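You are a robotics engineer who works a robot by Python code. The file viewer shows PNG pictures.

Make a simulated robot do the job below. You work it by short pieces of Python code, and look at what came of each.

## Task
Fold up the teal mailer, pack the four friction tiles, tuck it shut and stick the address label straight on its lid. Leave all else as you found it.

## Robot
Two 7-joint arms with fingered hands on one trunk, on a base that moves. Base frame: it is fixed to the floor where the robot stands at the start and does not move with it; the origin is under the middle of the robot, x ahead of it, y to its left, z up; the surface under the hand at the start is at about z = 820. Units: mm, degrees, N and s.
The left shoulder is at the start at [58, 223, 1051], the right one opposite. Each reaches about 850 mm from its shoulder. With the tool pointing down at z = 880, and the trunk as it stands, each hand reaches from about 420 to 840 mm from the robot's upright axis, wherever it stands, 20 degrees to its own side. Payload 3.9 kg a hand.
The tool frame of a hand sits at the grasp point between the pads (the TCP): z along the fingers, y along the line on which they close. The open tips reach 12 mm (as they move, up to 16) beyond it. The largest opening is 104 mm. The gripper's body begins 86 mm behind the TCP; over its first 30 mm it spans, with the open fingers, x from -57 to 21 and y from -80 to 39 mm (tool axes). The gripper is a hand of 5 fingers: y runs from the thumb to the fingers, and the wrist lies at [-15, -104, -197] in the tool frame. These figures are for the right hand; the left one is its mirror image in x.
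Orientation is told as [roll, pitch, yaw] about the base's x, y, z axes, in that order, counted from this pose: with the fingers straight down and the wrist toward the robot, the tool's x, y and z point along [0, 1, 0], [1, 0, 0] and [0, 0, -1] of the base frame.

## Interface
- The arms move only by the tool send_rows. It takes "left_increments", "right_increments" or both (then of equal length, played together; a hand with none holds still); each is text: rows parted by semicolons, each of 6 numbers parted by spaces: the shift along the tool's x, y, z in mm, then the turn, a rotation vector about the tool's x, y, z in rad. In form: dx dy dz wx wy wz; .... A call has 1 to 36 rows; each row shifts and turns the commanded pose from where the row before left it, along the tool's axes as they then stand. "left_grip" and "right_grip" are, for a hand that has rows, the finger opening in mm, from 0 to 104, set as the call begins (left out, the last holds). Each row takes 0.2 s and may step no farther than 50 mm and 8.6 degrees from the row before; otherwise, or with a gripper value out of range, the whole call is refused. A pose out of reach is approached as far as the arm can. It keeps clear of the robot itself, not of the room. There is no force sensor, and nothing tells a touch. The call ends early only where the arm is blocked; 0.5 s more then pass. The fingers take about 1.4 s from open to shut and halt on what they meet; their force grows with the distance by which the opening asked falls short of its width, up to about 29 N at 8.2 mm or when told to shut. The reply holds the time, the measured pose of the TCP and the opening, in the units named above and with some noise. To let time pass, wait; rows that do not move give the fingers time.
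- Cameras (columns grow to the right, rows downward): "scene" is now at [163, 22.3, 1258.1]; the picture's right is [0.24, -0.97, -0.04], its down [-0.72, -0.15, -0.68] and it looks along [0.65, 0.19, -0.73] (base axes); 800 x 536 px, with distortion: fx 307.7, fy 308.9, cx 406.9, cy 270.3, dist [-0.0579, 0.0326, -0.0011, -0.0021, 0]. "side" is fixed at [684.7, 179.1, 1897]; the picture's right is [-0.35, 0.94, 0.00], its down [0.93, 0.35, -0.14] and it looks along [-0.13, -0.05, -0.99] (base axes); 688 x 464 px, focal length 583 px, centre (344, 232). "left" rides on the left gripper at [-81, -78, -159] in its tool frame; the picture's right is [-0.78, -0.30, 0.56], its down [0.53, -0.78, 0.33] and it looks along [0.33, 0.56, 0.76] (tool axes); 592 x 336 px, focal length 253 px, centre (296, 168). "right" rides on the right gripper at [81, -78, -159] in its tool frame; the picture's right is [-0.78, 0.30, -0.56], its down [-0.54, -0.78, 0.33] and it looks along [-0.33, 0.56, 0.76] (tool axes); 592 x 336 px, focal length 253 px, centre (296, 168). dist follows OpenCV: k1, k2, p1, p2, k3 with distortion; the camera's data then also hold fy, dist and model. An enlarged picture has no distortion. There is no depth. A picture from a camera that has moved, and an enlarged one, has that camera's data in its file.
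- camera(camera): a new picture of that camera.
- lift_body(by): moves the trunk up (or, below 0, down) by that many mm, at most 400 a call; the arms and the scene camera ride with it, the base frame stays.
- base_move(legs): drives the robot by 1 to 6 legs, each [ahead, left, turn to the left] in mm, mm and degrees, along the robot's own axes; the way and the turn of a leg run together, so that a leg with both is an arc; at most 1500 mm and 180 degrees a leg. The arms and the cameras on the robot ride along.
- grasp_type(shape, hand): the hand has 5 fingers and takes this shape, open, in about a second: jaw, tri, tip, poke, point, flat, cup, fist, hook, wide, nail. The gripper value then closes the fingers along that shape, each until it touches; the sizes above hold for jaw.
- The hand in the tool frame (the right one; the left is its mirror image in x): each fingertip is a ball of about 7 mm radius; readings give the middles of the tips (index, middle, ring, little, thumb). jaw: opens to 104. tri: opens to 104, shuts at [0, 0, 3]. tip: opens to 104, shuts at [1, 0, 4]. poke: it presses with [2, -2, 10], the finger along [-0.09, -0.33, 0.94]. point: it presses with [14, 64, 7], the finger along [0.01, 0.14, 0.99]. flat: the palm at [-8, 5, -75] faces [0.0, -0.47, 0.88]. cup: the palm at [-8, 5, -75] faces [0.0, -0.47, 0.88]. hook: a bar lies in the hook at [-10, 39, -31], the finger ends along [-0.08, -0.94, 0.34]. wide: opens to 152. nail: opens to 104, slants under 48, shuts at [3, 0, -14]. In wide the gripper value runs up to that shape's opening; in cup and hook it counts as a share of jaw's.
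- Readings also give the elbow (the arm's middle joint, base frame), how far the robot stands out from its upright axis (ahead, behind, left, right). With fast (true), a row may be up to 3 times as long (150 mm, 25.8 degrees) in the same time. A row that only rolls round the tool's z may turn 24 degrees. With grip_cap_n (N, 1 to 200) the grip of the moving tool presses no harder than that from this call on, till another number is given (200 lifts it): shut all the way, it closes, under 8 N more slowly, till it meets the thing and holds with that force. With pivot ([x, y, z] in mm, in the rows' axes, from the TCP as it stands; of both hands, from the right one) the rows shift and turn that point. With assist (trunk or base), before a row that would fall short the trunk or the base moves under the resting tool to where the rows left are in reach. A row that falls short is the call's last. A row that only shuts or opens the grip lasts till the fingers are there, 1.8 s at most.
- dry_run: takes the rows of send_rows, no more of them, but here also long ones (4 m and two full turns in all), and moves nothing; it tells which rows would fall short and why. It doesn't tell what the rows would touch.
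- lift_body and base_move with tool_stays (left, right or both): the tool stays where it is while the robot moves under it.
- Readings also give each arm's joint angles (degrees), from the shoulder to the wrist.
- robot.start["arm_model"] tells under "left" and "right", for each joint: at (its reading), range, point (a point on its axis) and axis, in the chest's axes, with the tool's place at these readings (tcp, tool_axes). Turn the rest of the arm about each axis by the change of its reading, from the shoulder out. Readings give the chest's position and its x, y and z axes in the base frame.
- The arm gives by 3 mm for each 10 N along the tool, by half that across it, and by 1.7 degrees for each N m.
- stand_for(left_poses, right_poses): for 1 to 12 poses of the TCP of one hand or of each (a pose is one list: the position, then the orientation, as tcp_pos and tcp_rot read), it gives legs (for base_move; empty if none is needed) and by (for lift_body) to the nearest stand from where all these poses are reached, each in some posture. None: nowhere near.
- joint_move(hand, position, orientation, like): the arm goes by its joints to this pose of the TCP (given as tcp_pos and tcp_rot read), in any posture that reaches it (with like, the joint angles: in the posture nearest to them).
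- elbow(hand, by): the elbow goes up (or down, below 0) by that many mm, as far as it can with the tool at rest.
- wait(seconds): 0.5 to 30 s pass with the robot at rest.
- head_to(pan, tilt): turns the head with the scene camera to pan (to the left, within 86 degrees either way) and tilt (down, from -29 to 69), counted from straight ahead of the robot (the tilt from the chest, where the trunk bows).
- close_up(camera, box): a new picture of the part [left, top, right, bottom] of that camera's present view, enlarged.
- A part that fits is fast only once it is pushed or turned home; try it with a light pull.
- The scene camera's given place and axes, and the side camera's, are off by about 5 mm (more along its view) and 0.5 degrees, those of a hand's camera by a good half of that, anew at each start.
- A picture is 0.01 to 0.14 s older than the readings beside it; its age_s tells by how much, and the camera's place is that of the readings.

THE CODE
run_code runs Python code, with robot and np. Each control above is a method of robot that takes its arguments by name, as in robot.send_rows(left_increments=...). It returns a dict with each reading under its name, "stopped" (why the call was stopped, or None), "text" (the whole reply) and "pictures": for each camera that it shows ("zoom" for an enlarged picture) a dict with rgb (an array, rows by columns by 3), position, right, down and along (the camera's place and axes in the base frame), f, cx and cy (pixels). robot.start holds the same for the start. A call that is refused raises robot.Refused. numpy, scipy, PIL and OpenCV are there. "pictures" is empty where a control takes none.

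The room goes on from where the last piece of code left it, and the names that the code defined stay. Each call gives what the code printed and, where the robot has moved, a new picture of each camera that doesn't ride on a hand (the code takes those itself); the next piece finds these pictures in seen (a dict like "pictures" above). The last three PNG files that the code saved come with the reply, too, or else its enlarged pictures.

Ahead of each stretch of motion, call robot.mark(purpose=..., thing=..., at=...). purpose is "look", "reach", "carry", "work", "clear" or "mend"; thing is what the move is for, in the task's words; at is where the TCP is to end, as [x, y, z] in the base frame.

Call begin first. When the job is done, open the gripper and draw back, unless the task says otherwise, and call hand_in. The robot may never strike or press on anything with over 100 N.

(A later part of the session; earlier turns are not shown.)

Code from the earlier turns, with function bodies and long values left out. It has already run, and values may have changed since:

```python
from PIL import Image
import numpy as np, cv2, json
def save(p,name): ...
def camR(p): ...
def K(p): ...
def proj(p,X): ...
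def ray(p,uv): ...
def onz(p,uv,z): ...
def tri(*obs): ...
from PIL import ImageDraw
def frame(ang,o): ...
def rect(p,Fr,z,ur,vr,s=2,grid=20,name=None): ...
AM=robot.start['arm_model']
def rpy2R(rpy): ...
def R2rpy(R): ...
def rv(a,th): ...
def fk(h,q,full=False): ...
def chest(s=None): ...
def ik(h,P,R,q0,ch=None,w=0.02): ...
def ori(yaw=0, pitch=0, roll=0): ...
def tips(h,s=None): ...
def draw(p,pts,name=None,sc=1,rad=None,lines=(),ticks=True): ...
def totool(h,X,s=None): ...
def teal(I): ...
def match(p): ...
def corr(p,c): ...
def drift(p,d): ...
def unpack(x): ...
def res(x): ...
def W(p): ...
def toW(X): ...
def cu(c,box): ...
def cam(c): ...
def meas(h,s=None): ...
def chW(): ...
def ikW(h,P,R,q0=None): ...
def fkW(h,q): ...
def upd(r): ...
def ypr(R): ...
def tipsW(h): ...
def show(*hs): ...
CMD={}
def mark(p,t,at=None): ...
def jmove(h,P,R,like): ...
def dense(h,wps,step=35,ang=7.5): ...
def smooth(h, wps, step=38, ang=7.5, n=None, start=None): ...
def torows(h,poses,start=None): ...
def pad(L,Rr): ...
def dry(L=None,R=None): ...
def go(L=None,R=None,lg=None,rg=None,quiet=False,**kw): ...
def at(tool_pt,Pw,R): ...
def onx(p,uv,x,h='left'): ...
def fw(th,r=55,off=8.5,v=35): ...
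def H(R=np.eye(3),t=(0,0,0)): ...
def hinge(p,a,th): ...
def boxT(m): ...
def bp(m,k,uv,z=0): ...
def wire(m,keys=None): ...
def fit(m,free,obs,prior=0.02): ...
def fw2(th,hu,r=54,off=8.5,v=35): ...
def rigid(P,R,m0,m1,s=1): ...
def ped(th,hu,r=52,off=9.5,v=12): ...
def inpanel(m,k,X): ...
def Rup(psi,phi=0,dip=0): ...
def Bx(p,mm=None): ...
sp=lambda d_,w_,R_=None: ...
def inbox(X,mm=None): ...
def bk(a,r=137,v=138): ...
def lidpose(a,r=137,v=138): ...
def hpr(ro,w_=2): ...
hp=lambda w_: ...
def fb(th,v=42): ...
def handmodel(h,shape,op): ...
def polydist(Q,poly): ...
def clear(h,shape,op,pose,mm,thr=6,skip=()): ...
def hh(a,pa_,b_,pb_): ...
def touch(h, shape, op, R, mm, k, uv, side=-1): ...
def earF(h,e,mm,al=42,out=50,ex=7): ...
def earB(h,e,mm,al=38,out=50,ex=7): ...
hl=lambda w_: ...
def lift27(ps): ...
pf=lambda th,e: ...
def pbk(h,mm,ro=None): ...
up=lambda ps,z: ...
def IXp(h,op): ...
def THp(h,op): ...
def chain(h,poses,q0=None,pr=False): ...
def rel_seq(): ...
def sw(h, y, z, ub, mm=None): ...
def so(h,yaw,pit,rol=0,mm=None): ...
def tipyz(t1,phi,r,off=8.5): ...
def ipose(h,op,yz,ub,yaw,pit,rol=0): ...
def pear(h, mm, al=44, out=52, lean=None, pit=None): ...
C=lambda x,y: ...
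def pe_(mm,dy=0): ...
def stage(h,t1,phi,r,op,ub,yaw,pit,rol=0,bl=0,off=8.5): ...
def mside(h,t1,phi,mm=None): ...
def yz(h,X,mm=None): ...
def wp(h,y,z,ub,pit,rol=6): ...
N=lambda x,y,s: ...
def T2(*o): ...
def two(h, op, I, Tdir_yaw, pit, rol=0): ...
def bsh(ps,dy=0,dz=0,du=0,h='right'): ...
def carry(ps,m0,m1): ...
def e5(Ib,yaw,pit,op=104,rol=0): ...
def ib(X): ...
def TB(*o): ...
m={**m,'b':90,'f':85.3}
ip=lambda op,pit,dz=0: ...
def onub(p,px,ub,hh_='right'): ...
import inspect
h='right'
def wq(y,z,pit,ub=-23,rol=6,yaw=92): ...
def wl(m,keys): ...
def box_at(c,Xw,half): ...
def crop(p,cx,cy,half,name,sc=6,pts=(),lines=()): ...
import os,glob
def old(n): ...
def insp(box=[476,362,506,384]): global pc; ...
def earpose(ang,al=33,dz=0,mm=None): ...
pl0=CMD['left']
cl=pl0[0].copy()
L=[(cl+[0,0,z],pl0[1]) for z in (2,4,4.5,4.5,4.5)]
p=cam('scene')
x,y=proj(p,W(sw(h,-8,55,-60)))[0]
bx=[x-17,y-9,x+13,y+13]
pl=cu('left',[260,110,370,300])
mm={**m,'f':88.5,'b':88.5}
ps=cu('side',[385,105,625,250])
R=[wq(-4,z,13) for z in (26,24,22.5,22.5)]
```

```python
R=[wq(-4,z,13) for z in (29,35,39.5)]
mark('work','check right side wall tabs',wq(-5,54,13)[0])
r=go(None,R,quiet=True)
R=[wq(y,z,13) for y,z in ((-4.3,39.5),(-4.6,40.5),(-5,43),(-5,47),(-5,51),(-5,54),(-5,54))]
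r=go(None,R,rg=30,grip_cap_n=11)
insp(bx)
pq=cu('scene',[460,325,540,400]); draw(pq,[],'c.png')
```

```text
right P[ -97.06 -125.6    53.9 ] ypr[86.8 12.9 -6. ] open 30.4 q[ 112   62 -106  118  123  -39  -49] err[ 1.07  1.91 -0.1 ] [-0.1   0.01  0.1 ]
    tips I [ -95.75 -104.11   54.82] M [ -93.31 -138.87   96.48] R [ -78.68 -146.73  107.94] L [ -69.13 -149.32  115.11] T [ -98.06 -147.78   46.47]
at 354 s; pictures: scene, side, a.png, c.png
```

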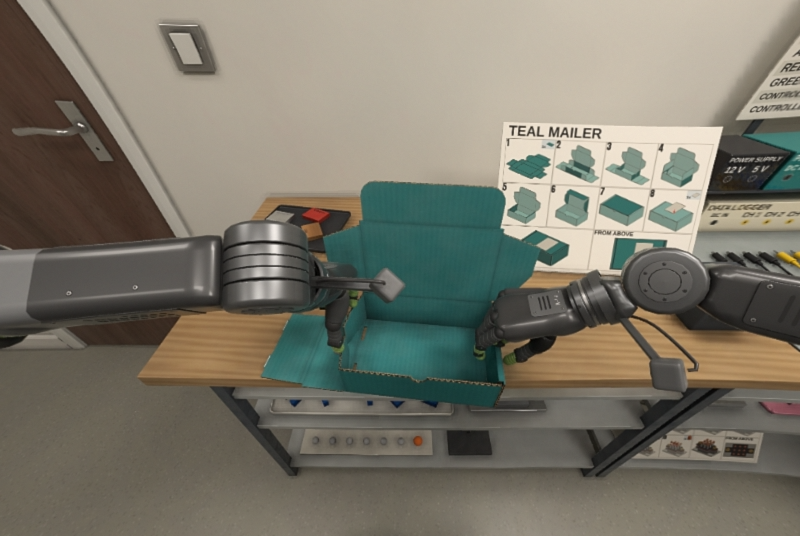

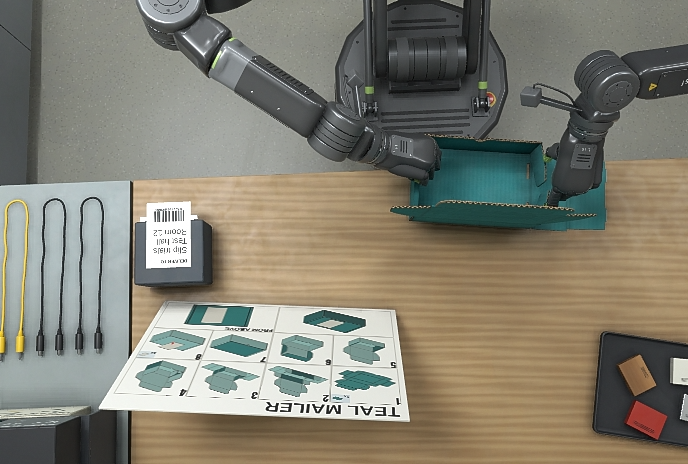

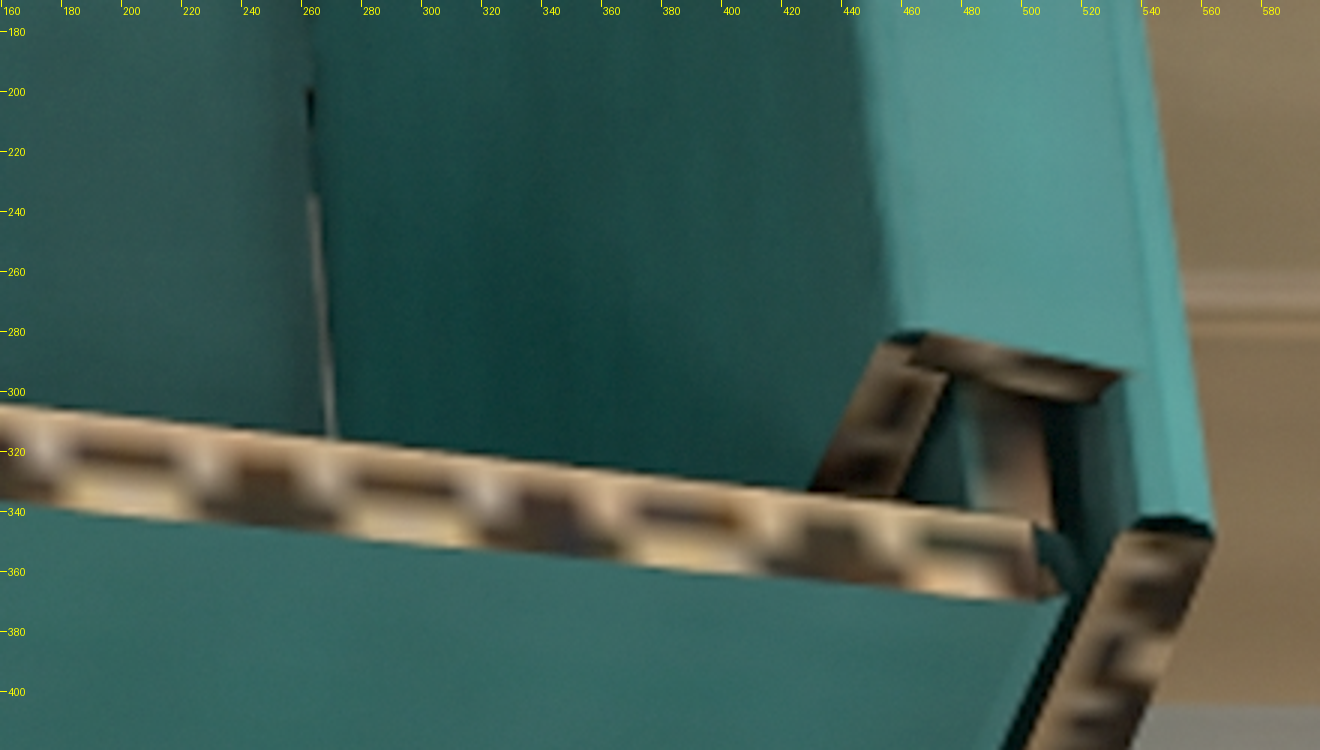

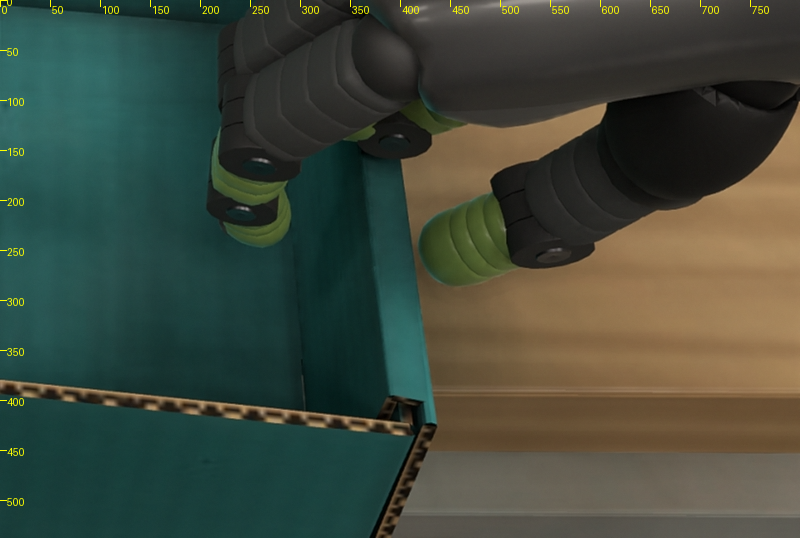

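```python
fs=sorted([f for f in os.listdir('pics') if 'scene' in f],key=lambda f:int(f.split('_')[0]))
fs=[f for f in fs if int(f.split('_')[0])<486]
print(len(fs),fs[-50:])
sel=fs[-48:]
for n,name in ((0,'a.png'),(24,'b.png')):
    I=Image.new('RGB',(6*260,4*210))
    for i,f in enumerate(sel[n:n+24]):
        im=Image.open('pics/'+f).convert('RGB').crop((310,200,620,450)).resize((260,210)); ImageDraw.Draw(im).text((3,3),f,fill=(255,0,0)); I.paste(im,((i%6)*260,(i//6)*210))
    I.save(name)
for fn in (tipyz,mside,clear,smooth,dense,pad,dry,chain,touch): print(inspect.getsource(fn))
```

```text
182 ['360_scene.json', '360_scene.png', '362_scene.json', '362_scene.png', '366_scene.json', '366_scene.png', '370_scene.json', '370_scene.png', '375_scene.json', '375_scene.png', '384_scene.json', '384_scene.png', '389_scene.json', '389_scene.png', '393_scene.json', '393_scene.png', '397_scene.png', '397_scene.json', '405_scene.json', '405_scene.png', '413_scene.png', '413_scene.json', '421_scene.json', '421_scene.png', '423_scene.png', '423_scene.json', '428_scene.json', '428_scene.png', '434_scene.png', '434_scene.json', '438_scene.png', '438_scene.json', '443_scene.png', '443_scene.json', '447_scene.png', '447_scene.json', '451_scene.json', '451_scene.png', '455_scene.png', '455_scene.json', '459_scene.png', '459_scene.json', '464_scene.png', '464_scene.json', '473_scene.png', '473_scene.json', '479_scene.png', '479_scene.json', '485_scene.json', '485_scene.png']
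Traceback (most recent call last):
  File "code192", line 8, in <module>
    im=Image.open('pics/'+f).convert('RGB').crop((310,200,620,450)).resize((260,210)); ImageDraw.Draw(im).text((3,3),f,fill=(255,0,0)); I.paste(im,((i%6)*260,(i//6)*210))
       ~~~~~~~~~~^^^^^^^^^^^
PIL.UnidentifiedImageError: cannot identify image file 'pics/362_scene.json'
at 354 s; pictures: none, as the robot has not moved
```

```python
fs=[f for f in fs if f.endswith('png')]
sel=fs[-40:]
for n,name in ((0,'a.png'),(20,'b.png')):
    I=Image.new('RGB',(5*310,4*250))
    for i,f in enumerate(sel[n:n+20]):
        im=Image.open('pics/'+f).convert('RGB').crop((310,200,620,450)); ImageDraw.Draw(im).text((3,3),f,fill=(255,0,0)); I.paste(im,((i%5)*310,(i//5)*250))
    I.save(name)
```

```text
at 354 s; pictures: a.png, b.png
```

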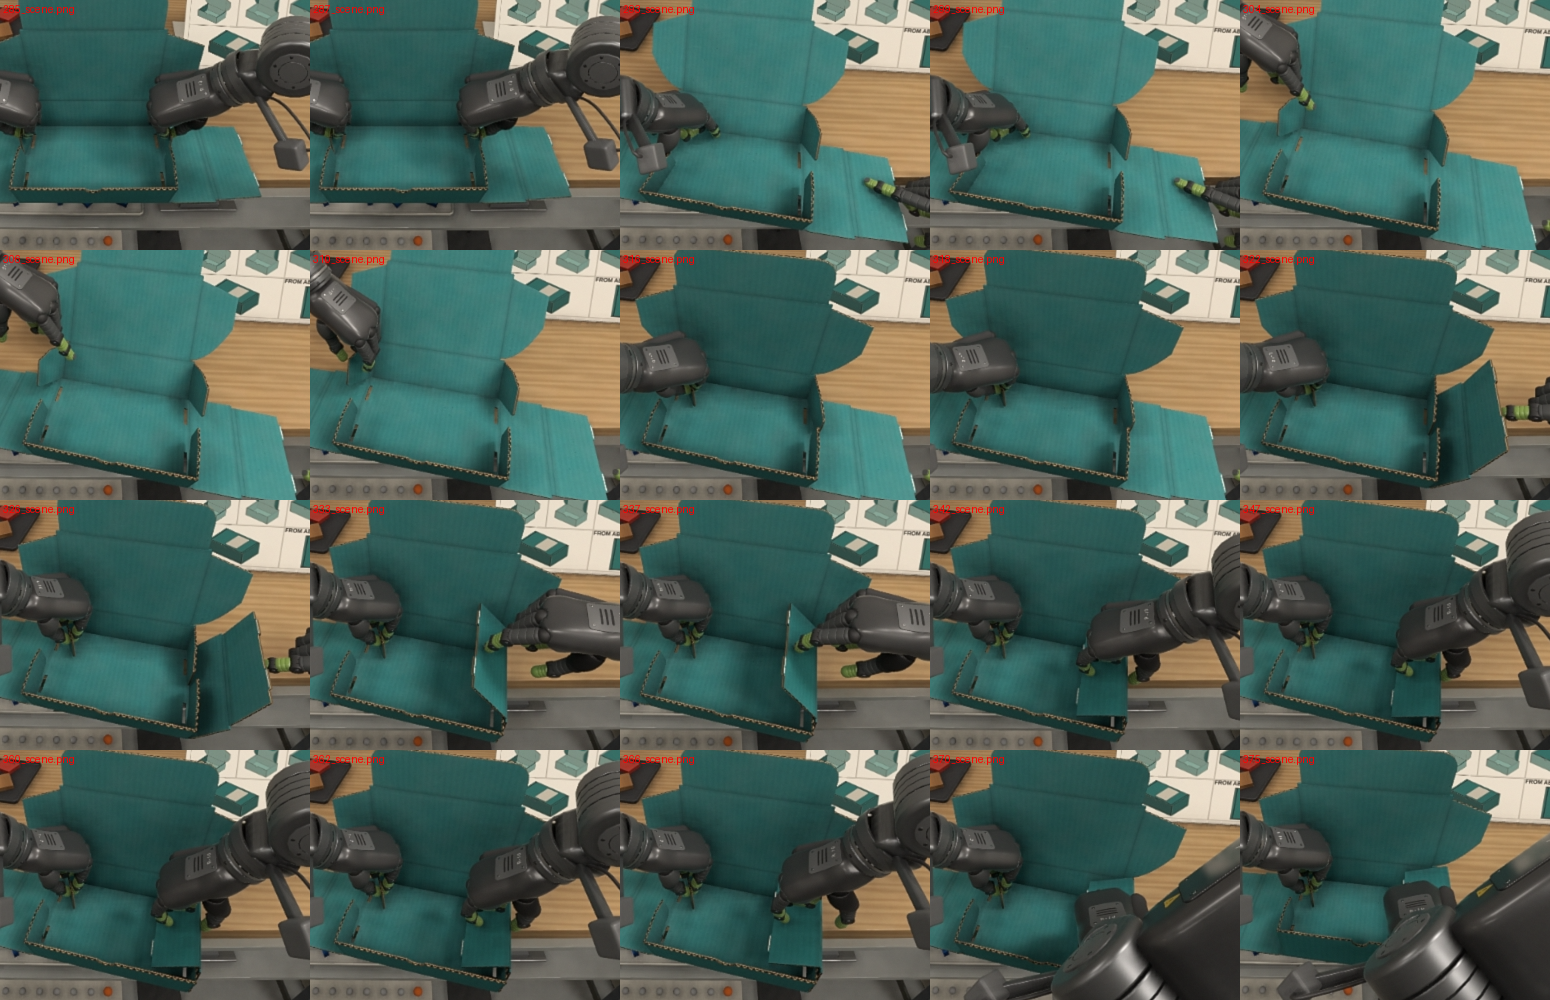

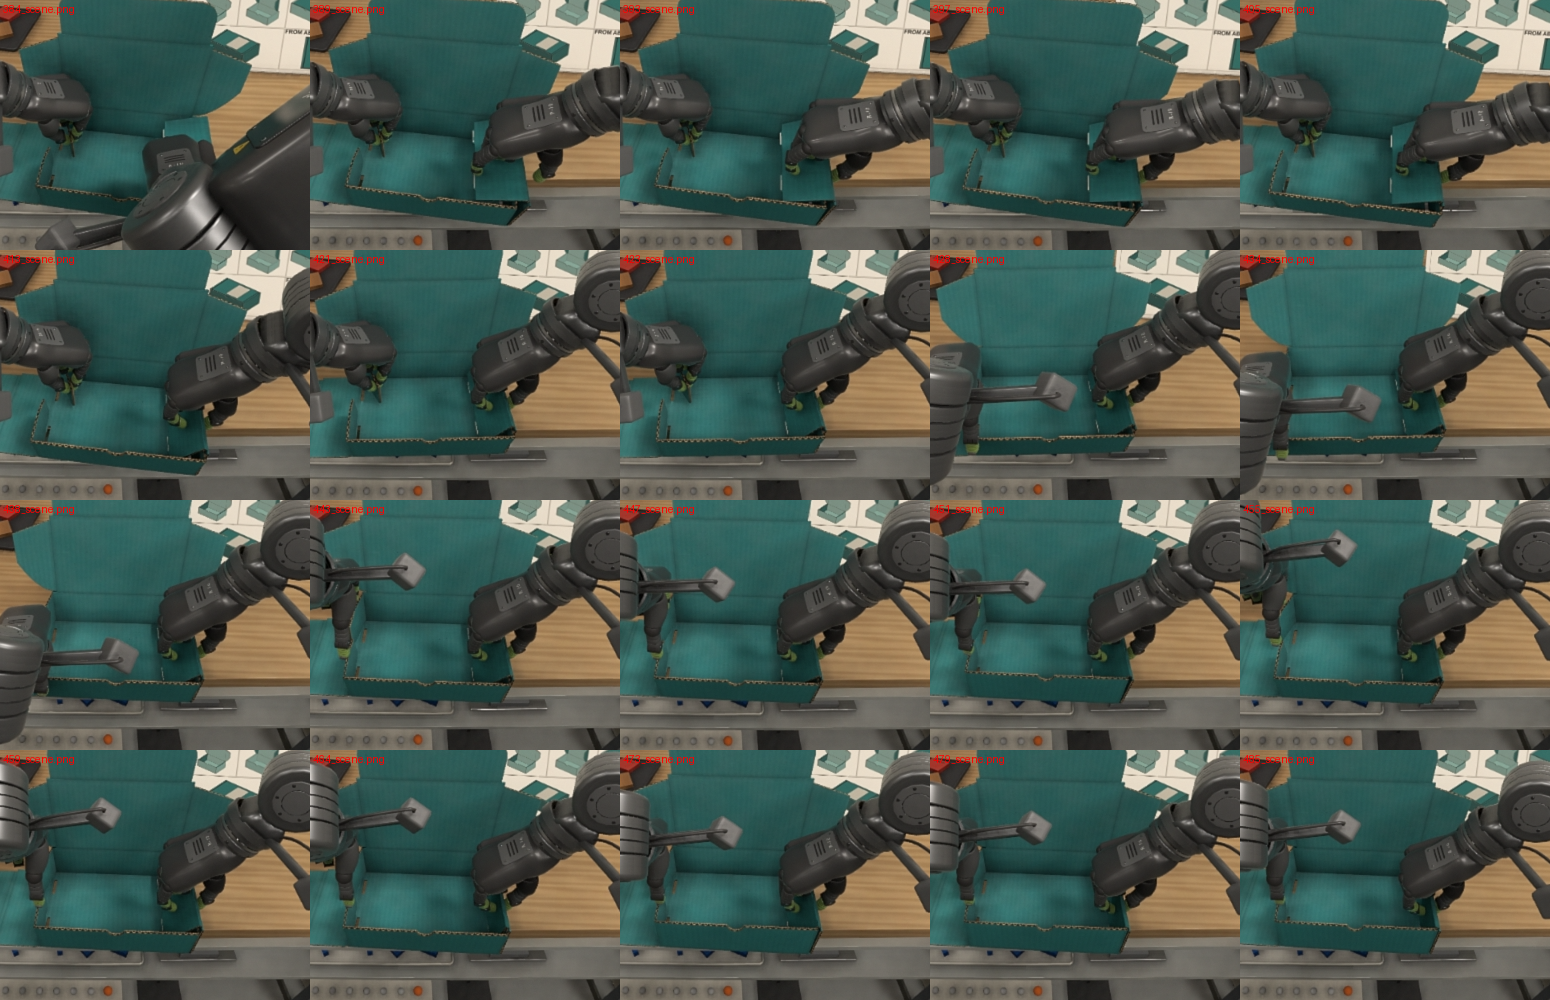

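```python
ps=cu('side',[385,105,625,250]); pc=cu('scene',[320,280,530,420])
m.update(u=-65.0,v=-20.3,yaw=-5.9,f=88,b=86.5,efl=80,ebl=72,r1=90,r2=85,r3=95,lid=0)
draw(ps,[],'a.png',sc=1.5,lines=wire(m,['base','l3','f'])); draw(pc,[],'b.png',sc=1.3,lines=wire(m,['f','b','base','r1']))
m_now=dict(m)
def leftseq(mm,ubh=-52,yw=66):
    global m
    keep=dict(m); m.update(mm); hL='left'
    P=[(ipose(hL,104,(160,25),ubh,yw,22),104,0,0),(ipose(hL,104,(154,-12),ubh,yw,27),104,0,0),(ipose(hL,104,(128,-20),ubh,yw,27),104,0,0),
       (stage(hL,0,0,50,104,ubh,yw,28),104,0,0),(stage(hL,15,0,50,104,ubh+2,yw+4,28),104,15,0),(stage(hL,30,0,50,104,-40,yw+11,28,2),104,30,0),(stage(hL,45,0,49,104,-25,84,28,5,1),104,45,0),(stage(hL,60,0,48,104,-11,90,28,7,2),104,60,0),
       (stage(hL,70,8,47,92,-10,90,28,8,4),92,70,8),(stage(hL,82,12,47,77,-10,90,28,8,5),77,82,12),(stage(hL,91,20,46,62,-10,90,28,8,5),62,91,20),(stage(hL,92,36,45,58,-10,90,28,8,4),58,92,36),
       (stage(hL,90,60,43,48,-9,90,27,8,3,12),48,90,60),(stage(hL,90,78,40,46,-8,90,24,8,3,12),46,90,78),(stage(hL,90,94,38,46,-8,90,19,7,2,12),46,90,94),(stage(hL,90,108,39,46,-8,90,12,7,1,11),46,90,108),(stage(hL,90,120,41,46,-8,90,5,6,0,10),46,90,120)]
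    P.append(((sw(hL,-3,42,-8),so(hL,90,13,6)),14,90,178))
    m.update(keep); return P
for mm in ({'u':-72,'v':0,'yaw':4},):
    mm={**m,**mm,'f':84,'b':84,'efl':90,'ebl':90,'lid':-1}
    P=leftseq(mm); ch=chain('left',[p[0] for p in P])
    for (ps_,op,t1,ph),(q,e) in zip(P,ch): print(t1,ph,ps_[0].round(),q.round(),round(e,1),clear('left','tip',op,ps_,mside('left',t1,ph,mm),thr=5))
print(AM['left']['range'])
```

```text
0 0 [-168.  317.    6.] [ 147.  111. -142.  118.  124.  -56.  -64.] 0.1 
0 0 [-166.  309.  -36.] [ 137.  105. -147.  114.  140.  -45.  -85.] 0.0 
0 0 [-165.  283.  -44.] [ 131.  100. -147.  117.  147.  -37.  -90.] 0.0 l3:I-5(z-21)
0 0 [-164.  279.  -33.] [ 130.  100. -145.  118.  146.  -37.  -88.] 0.0 l3:I-7(z-7)
15 0 [-159.  279.   -0.] [ 132.   99. -140.  117.  145.  -44.  -83.] 0.0 l3:I-9(z-12)
30 0 [-142.  271.   31.] [ 134.   93. -138.  114.  150.  -48.  -85.] 0.0 l3:I-6(z-17)
45 0 [-119.  254.   57.] [ 134.   85. -136.  111.  156.  -50.  -89.] 0.0 l3:I-2(z-12)
60 0 [-98. 230.  78.] [ 132.   77. -133.  108.  162.  -51.  -93.] 0.0 l3:I-1
70 8 [-95. 198.  95.] [ 133.   74. -132.  111.  162.  -45.  -90.] 0.0 l3:I-3
82 12 [-93. 163. 106.] [ 133.   69. -131.  114.  163.  -39.  -87.] 0.0 l3:I-4
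91 20 [-91. 131. 108.] [ 131.   65. -128.  116.  164.  -34.  -85.] 0.0 l3:I-3
92 36 [-90. 115. 103.] [ 129.   63. -127.  116.  164.  -31.  -85.] 0.0 l3:I-1
90 60 [-88. 103.  96.] [ 128.   60. -127.  117.  164.  -28.  -84.] 0.0 l3:I4
90 78 [-87.  97.  86.] [ 130.   57. -129.  117.  162.  -26.  -82.] 0.0 l1:T3 l2:T3 l3:I5
90 94 [-87.  96.  76.] [ 133.   53. -134.  116.  160.  -26.  -78.] 0.0 l1:T3 l2:T4 l3:I5
90 108 [-87.  95.  68.] [ 139.   46. -139.  116.  158.  -25.  -73.] 0.0 l1:T4 l3:I3
90 120 [-87.  96.  61.] [ 142.   39. -143.  115.  157.  -25.  -69.] 0.0 l3:I2
90 178 [-88. 109.  42.] [ 134.   49. -139.  115.  157.  -25.  -77.] 0.0 efl:T4 l1:M-4(z-31) l2:M-4(z-31) l3:M-3(z-31)
[[-66.0, 170.0], [-23.0, 147.0], [-147.0, 147.0], [2.0, 144.0], [-164.0, 164.0], [-115.0, 115.0], [-172.0, 172.0]]
at 354 s; pictures: a.png, b.png
```

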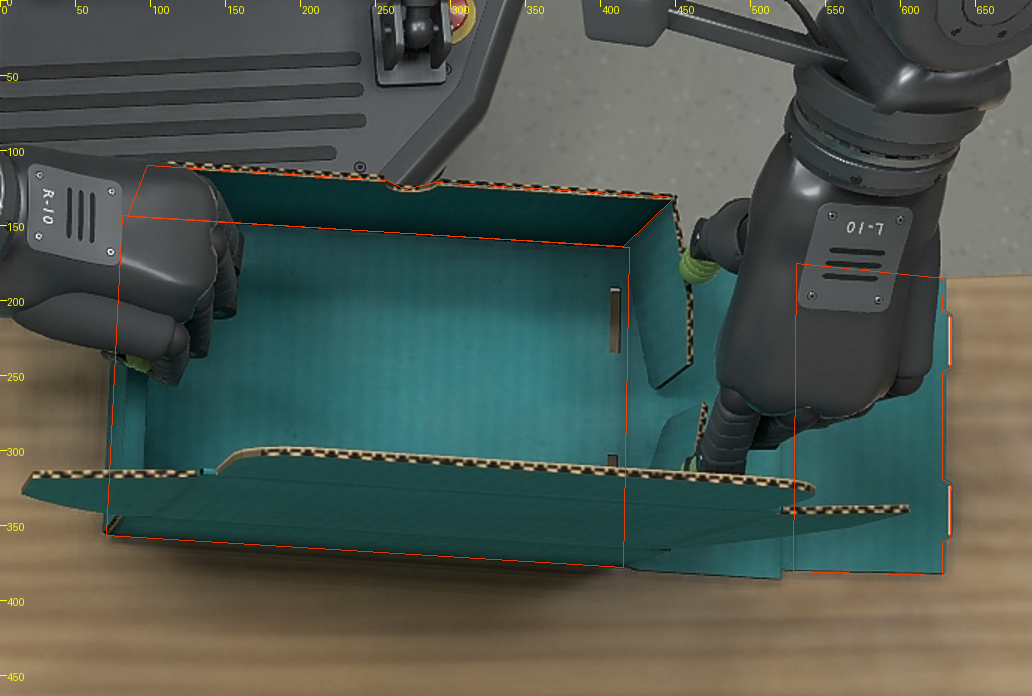

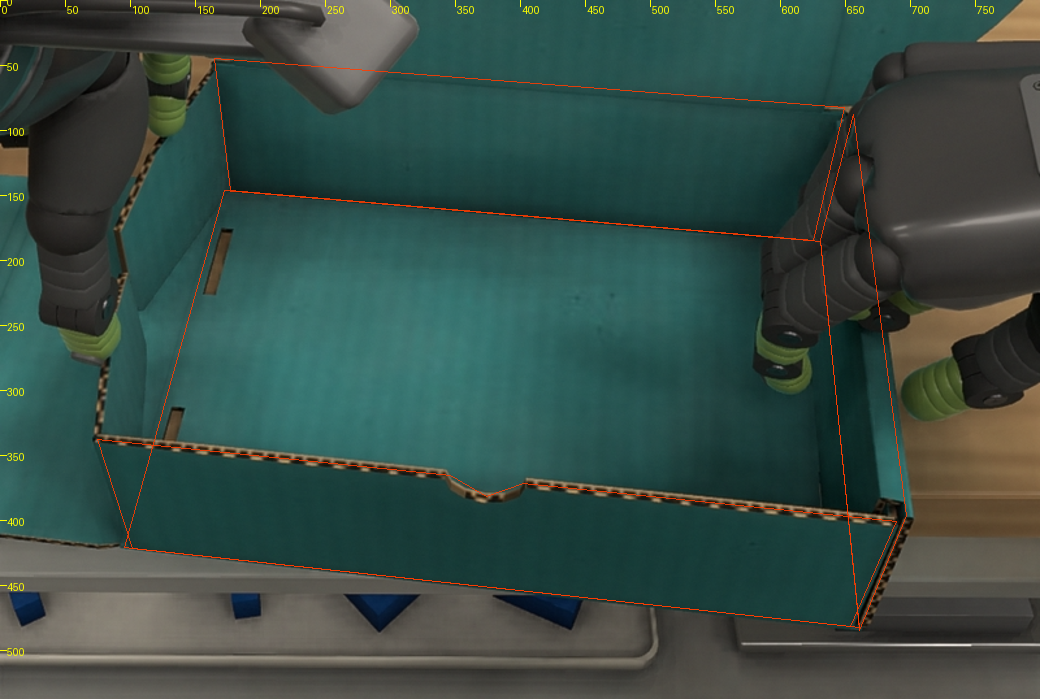

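```python
hR='right'
def floorR(z,ub=-5,vb=-32,pit=0,mm=None):
    mm=mm or m; return (Bx([ub,vb,z],mm),ori(mm['yaw']+85,pit,-3))
R=smooth('right',[wq(-6,80,10),(Bx([-15,-85,96]),ori(m['yaw']+88,5,-5)),floorR(70,vb=-42,pit=1),floorR(22)],step=26)+[floorR(14),floorR(10),floorR(8.5)]
for p_ in R: 
    c=clear('right','tip',50,p_,m,thr=4)
    if c: print(p_[0].round(),c)
print(dry(None,R))
mark('reach','mailer floor',R[-1][0])
r=go(None,R,rg=55,grip_cap_n=11)
def earL(vb,z,ub=0): return at((IXp('left',68)+THp('left',68))/2,Bx([ub,vb,z]),ori(m['yaw'],0,0))
pl0=CMD['left']; print(ib(pl0[0]))
L1=[(pl0[0]+[0,0,5],pl0[1]),(pl0[0]+[0,1,11],pl0[1]),earL(128,82),earL(139,74),earL(143,62),earL(141,53)]
L2=[earL(v,52) for v in (133,122,111,101,93,88,86,86)]
for p_ in L1+L2: print(ib(p_[0]).round(),clear('left','tip',68,p_,{**m,'f':84,'b':84},thr=4))
```

```text
[-73. -52.  14.] base:T1 table:T3
[-73. -52.  10.] base:T-3 table:T-1
[-73. -52.   8.] base:T-4 table:T-2
every row is in reach
right fingertips at the last pose, as now bent (base frame): [[375.0, 320.0, 825.0], [387.0, 297.0, 873.0], [403.0, 296.0, 885.0], [413.0, 297.0, 892.0], [384.0, 276.0, 826.0]]
right P[-73.41 -48.44  15.2 ] ypr[79.2  0.2 -3.2] open 54.2 q[ 119   38 -118  112  105  -33  -15] err[-0.14  3.18  6.7 ] [ 0.16 -0.23  0.1 ]
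    tips I [-67.49 -15.35  11.59] M [-67.32 -53.64  62.75] R [-52.94 -60.18  71.31] L [-43.17 -62.47  78.28] T [-80.38 -85.78  12.37]
[  0.2 118.4  71. ]
[  0. 118.  76.] efl:T-2 ebl:I-0
[  0. 119.  82.] efl:T4
[  1. 128.  85.] 
[  1. 139.  77.] 
[  1. 143.  65.] 
[  1. 141.  56.] 
[  1. 133.  55.] efl:T4(z-16) ebl:I-2(z-17)
[  1. 122.  55.] efl:T-6(z-10) ebl:I-8
[  1. 111.  55.] efl:T-4 ebl:I3
[  1. 101.  55.] 
[ 1. 93. 55.] 
[ 1. 88. 55.] 
[ 1. 86. 55.] 
[ 1. 86. 55.]
at 356 s; pictures: scene, side
```

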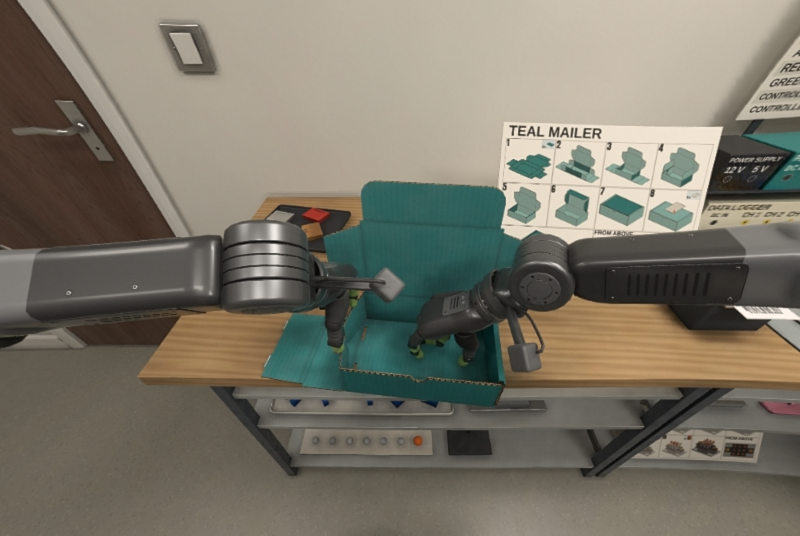

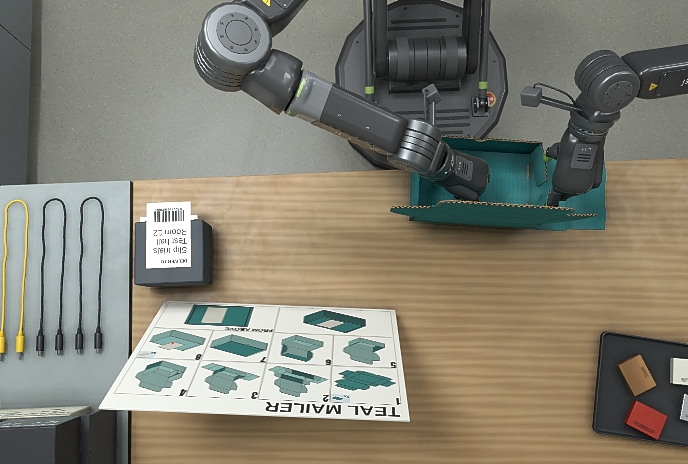

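```python
mark('work','mailer left ears',L2[-1][0])
print(dry(L1+L2))
r=go(L1+L2,None,lg=68,grip_cap_n=8)
ps=cu('side',[385,105,625,250]); pc=cu('scene',[320,280,530,420]); pl=cam('left')
mm={**m,'f':84,'b':84,'efl':138,'ebl':138}
draw(ps,[],'a.png',sc=1.5,lines=wire(mm,['f','efl','ebl'])); draw(pc,[],'b.png',sc=1.3,lines=wire(mm,['f','b','efl','ebl'])); draw(pl,[],'c.png',sc=1.5,lines=wire(mm,['efl','ebl']))
```

```text
every row is in reach
left fingertips at the last pose, as now bent (base frame): [[389.0, 426.0, 872.0], [342.0, 419.0, 924.0], [335.0, 434.0, 933.0], [330.0, 445.0, 939.0], [307.0, 399.0, 873.0]]
left P[-57.72  65.27  56.  ] ypr[-5.8 -0.3  0.3] open 67.7 q[104  35 -91 123  58 -85  83] err[-2.25 -0.24  1.4 ] [0.33 0.27 0.1 ]
    tips I [-16.73  61.33  51.29] M [-60.38  75.24 103.57] R [-62.31  90.47 111.07] L [-61.55 101.51 118.83] T [-100.01   69.68   52.92]
at 360 s; pictures: scene, side, a.png, b.png, c.png
```

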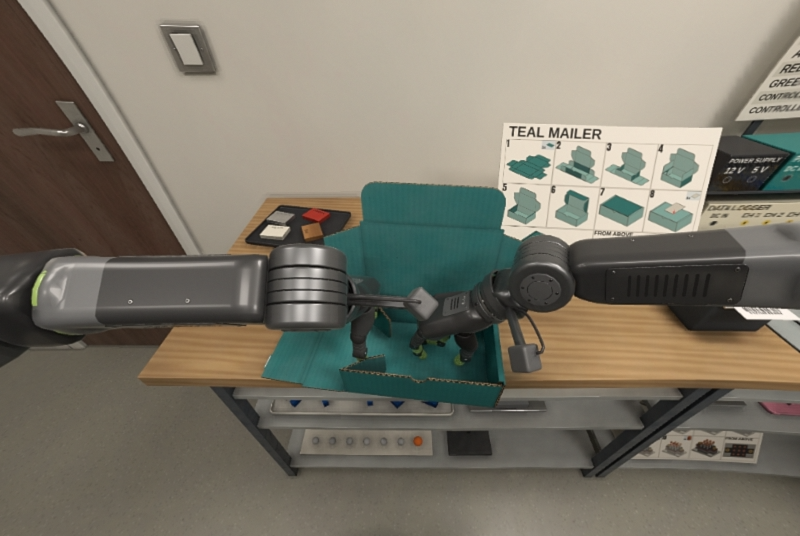

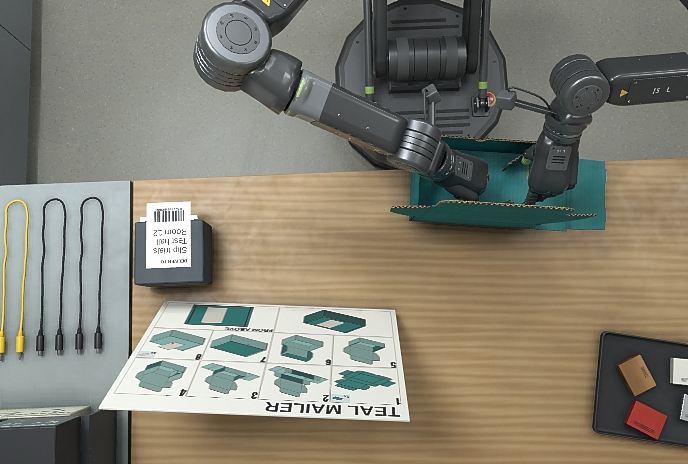

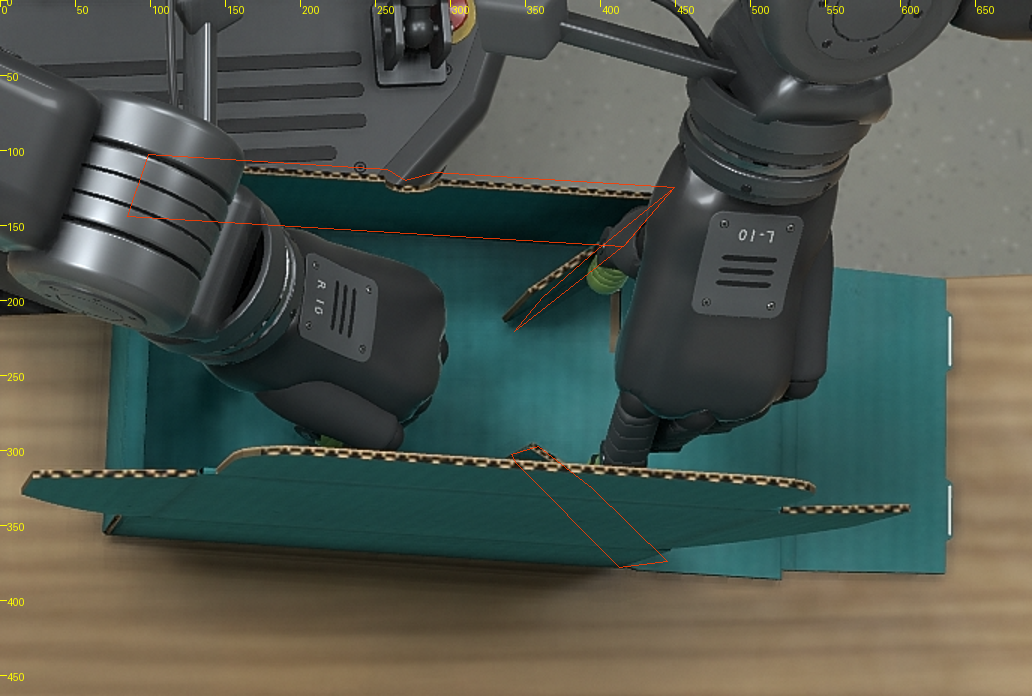

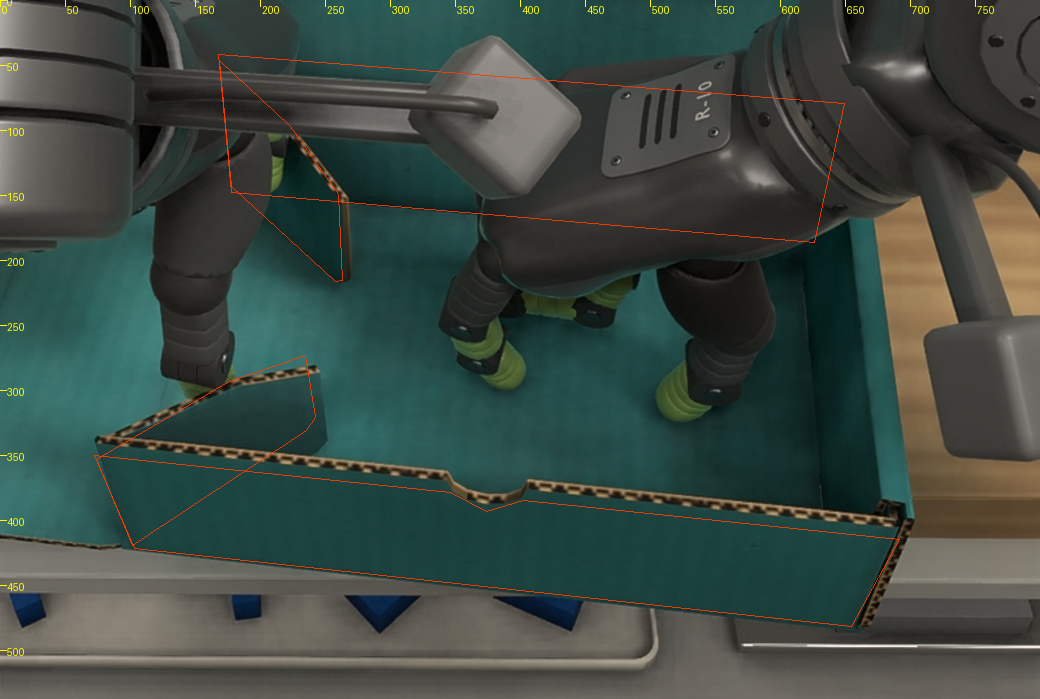

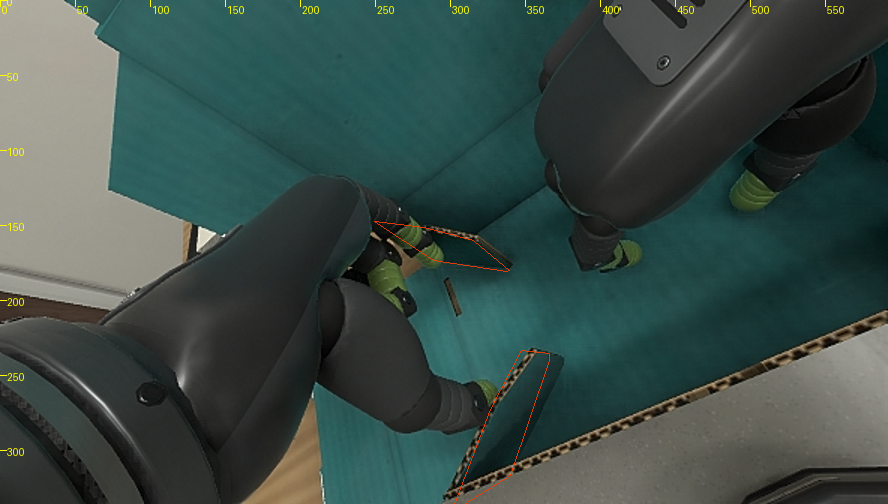

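```python
m.update(efl=90,ebl=88)
m0=dict(m); m1={**m,'u':-68,'v':15,'yaw':7}
def mlerp(t): return {**m0,**{k:m0[k]+(m1[k]-m0[k])*t for k in ('u','v','yaw')}}
P=leftseq(m1,ubh=-48,yw=70)
pre=P[0][0]
L=smooth('left',[earL(125,53),(Bx([-15,185,72]),ori(-20,4,0)),(np.array([-135,275,62.]),ori(-45,13,0)),pre],step=36,ang=7)
n=len(L); print(n)
ts=[0,0,0]+list(0.5-0.5*np.cos(np.linspace(0,np.pi,n-4)[1:]))+[1,1]
zs=[10,11.5]+[11.5]*(n-4)+[10,8.5]
R=[floorR(z,mm=mlerp(t)) for z,t in zip(zs,ts)]
print(len(R))
for l,t in zip(L,ts): print(l[0].round(),round(t,2),clear('left','tip',104,l,mlerp(t),thr=10))
print(dry(L,R))
```

```text
11
11
[-53.  85.  55.] 0 f:T6 b:I8 efl:T-6 ebl:I-3
[-52. 118.  58.] 0 
[-56. 146.  68.] 0 
[-63. 174.  72.] 0.07 
[-79. 203.  71.] 0.25 
[-102.  233.   68.] 0.5 
[-124.  261.   65.] 0.75 
[-141.  284.   59.] 0.93 
[-155.  303.   43.] 1.0 
[-167.  321.   20.] 1 
[-173.  329.    6.] 1 
every row is in reach
left fingertips at the last pose, as now bent (base frame): [[168.0, 584.0, 839.0], [128.0, 630.0, 870.0], [133.0, 646.0, 876.0], [138.0, 656.0, 882.0], [109.0, 633.0, 809.0]]
right fingertips at the last pose, as now bent (base frame): [[358.0, 358.0, 825.0], [377.0, 330.0, 879.0], [392.0, 335.0, 888.0], [403.0, 338.0, 894.0], [383.0, 304.0, 826.0]]
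at 360 s; pictures: scene, side
```

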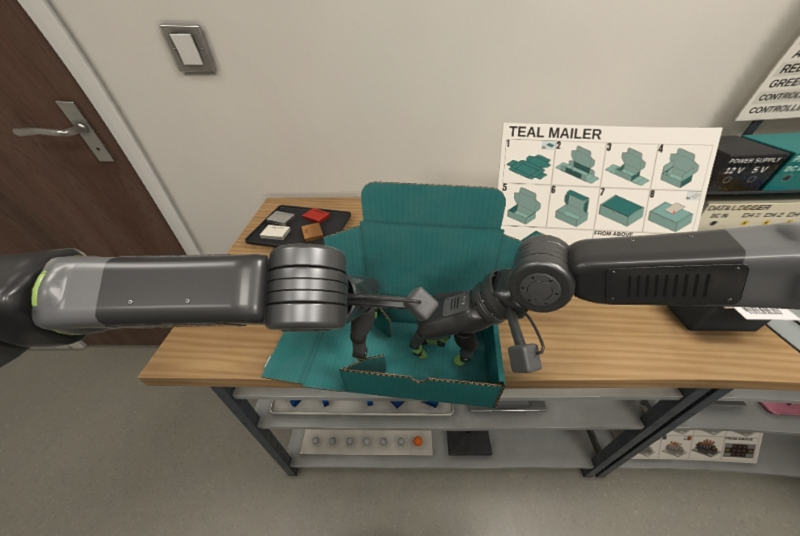

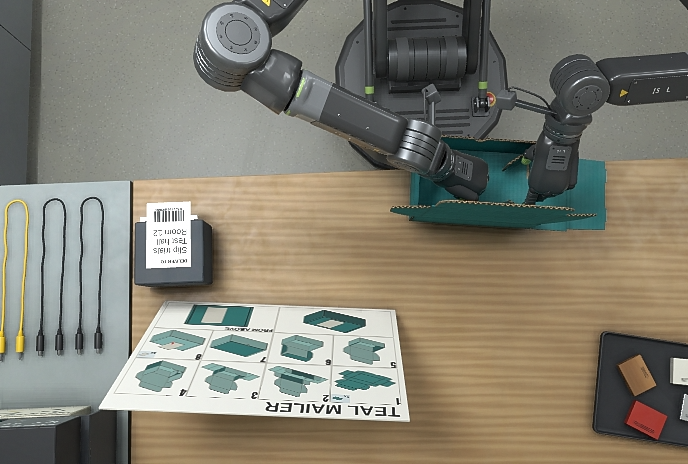

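```python
mark('reach','mailer left side wall',L[-1][0])
r=go(L[:2],R[:2],quiet=True)
r=go(L[2:],R[2:],lg=104)
m.update(m1)
ps=cu('side',[400,100,680,270]); pc=cu('scene',[230,270,520,430])
draw(ps,[],'a.png',sc=1.5,lines=wire(m,['base','f','efl','ebl','l3'])); draw(pc,[],'b.png',sc=1.3,lines=wire(m,['f','b','efl','ebl','l3','r1']))
```

```text
left P[-174.75  329.03    6.7 ] ypr[-62.8  22.    0. ] open 97.1 q[ 103  103 -107  117  142  -48  -78] err[-1.95  0.21  1.11] [0.  0.  0.2]
    tips I [-150.85  281.42   25.42] M [-175.73  352.6    49.28] R [-165.14  364.8    54.83] L [-156.76  372.77   61.82] T [-200.01  376.65  -17.13]
right P[-68.53 -13.61  14.4 ] ypr[91.7  0.1 -3.3] open 51.1 q[ 113   32 -110  104  115  -40  -34] err[0.54 3.76 5.9 ] [ 0.11 -0.3  -0.3 ]
    tips I [-68.85  17.    11.28] M [-62.63 -17.52  63.51] R [-46.34 -20.35  72.75] L [-35.27 -20.84  79.19] T [-67.03 -51.27  11.15]
at 364 s; pictures: scene, side, a.png, b.png
```

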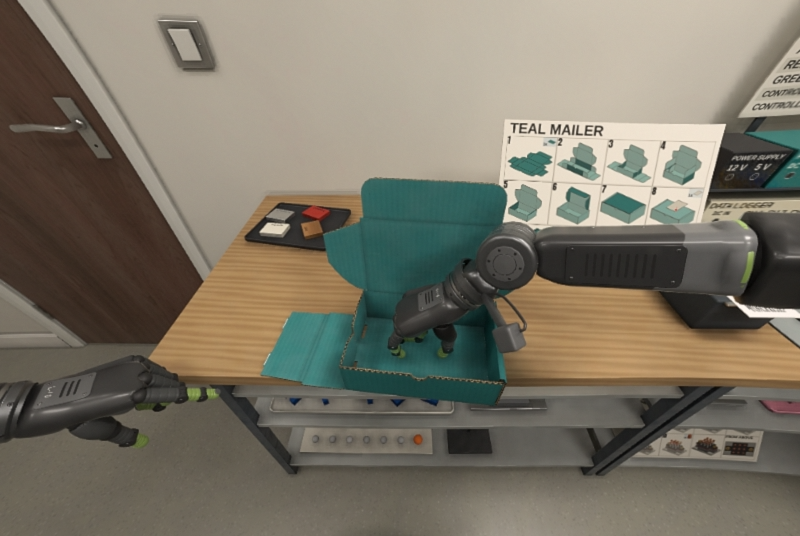

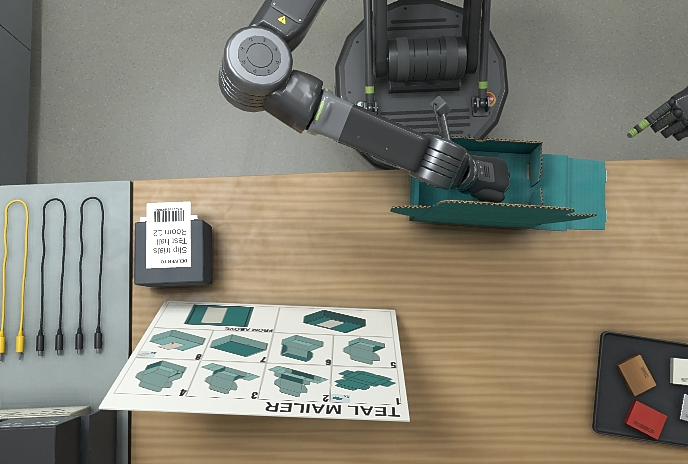

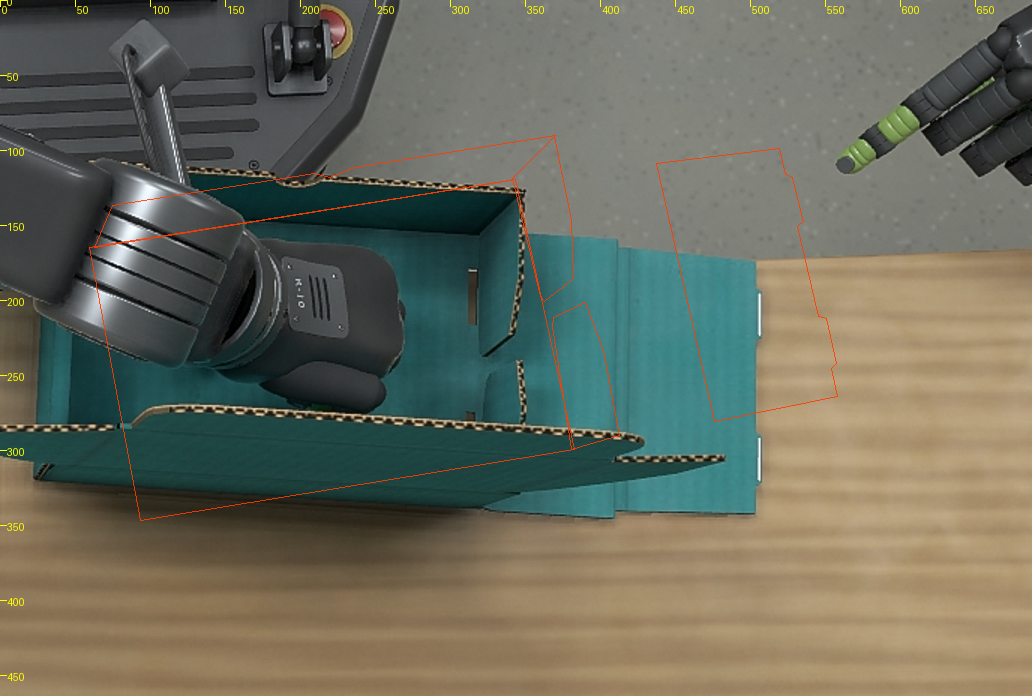

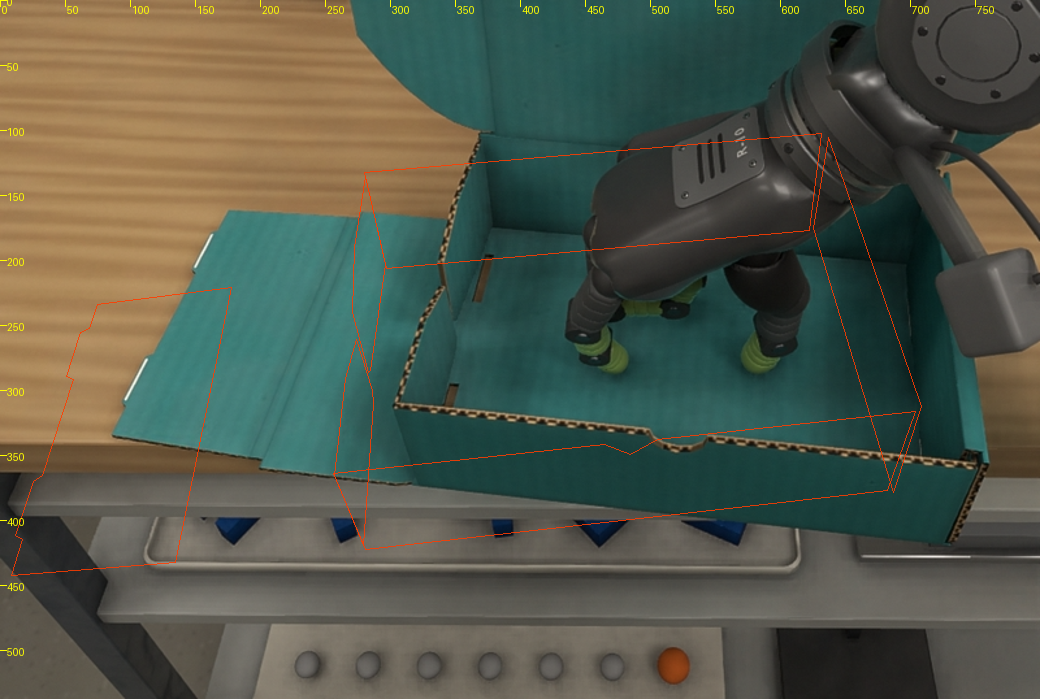

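```python
m.update(m0); m.update(efl=93,ebl=90)
m1={**m,'u':-81,'v':-19,'yaw':1.0}
P=leftseq(m1,ubh=-53,yw=64); ch=chain('left',[p[0] for p in P])
for (ps_,op,t1,ph),(q,e) in zip(P,ch): print(t1,ph,ps_[0].round(),q.round(),round(e,1),clear('left','tip',op,ps_,mside('left',t1,ph,m1),thr=5))
def pushR(ub,vb,z,yaw=100,rol=16): return at(IXp('right',52),Bx([ub,vb,z]),ori(m['yaw']+yaw,0,rol))
Rp=[(CMD['right'][0]+[0,0,8],CMD['right'][1])]
Rp+=smooth('right',[pushR(-30,58,20,99,6),pushR(-58,72,19)],step=22,ang=6.5,start=Rp[0])+[pushR(x,72,19) for x in (-65,-73,-81,-87,-89)]
for p_ in Rp: print(ib(p_[0]).round(),clear('right','tip',52,p_,m,thr=6))
print(dry(None,Rp))
```

```text
0 0 [-163.  302.    6.] [ 102.  100. -108.  119.  140.  -43.  -75.] 0.0 
0 0 [-162.  294.  -36.] [ 101.   97. -118.  116.  155.  -38.  -96.] 0.0 
0 0 [-161.  268.  -44.] [ 100.   94. -120.  119.  156.  -32.  -97.] 0.0 l3:I-5(z-21)
0 0 [-161.  264.  -33.] [ 101.   95. -119.  120.  156.  -32.  -95.] 0.0 l3:I-7(z-7)
15 0 [-156.  263.   -0.] [ 103.   95. -114.  119.  151.  -39.  -87.] 0.0 l3:I-9(z-12)
30 0 [-138.  255.   31.] [ 107.   90. -111.  116.  151.  -45.  -85.] 0.0 l3:I-7(z-17)
45 0 [-115.  237.   57.] [ 109.   83. -108.  111.  153.  -51.  -86.] 0.0 l3:I-2(z-12)
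60 0 [-95. 212.  78.] [ 110.   76. -107.  107.  155.  -53.  -87.] 0.0 l3:I-1
70 8 [-94. 180.  95.] [ 112.   73. -106.  111.  153.  -48.  -82.] 0.0 l3:I-3
82 12 [-94. 145. 106.] [ 114.   70. -107.  114.  152.  -43.  -77.] 0.0 l3:I-4
91 20 [-93. 112. 108.] [ 115.   65. -107.  115.  150.  -37.  -73.] 0.0 l3:I-3
92 36 [-93.  97. 103.] [ 114.   63. -108.  116.  150.  -34.  -72.] 0.0 l3:I-1
90 60 [-92.  85.  96.] [ 115.   61. -109.  116.  148.  -32.  -71.] 0.0 l3:I4
90 78 [-91.  78.  86.] [ 117.   58. -112.  116.  145.  -30.  -67.] 0.0 l1:T3 l2:T3 l3:I5
90 94 [-91.  77.  76.] [ 121.   55. -116.  116.  141.  -31.  -62.] 0.0 l1:T3 l2:T4 l3:I5
90 108 [-91.  77.  68.] [ 127.   50. -122.  116.  136.  -31.  -55.] 0.0 l1:T4 l3:I4
90 120 [-91.  77.  61.] [ 131.   44. -126.  115.  133.  -33.  -49.] 0.0 l3:I2
90 178 [-91.  90.  42.] [ 122.   52. -122.  115.  137.  -31.  -60.] 0.0 efl:I3 l1:M-4(z-31) l2:M-4(z-31) l3:M-3(z-31)
[-4.  2. 16.] base:T4 table:T6
[-11.  12.  20.] 
[-25.  27.  23.] 
[-41.  37.  23.] lid:wrist1(z-197) t:wrist1(z-197)
[-51.  40.  22.] f:I6(z-10) lid:wrist-1(z-197) t:wrist-1(z-197)
[-58.  40.  22.] f:I-1(z-10) lid:wrist6(z-197) t:wrist6(z-197)
[-66.  40.  22.] f:I-9(z-10)
[-74.  40.  22.] f:I-7(z-44)
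[-80.  40.  22.] f:T-10(z-10)
[-82.  40.  22.] f:T-10(z-22)
every row is in reach
right fingertips at the last pose, as now bent (base frame): [[270.0, 371.0, 839.0], [306.0, 351.0, 886.0], [323.0, 356.0, 890.0], [335.0, 361.0, 892.0], [301.0, 311.0, 839.0]]
at 366 s; pictures: scene, side
```

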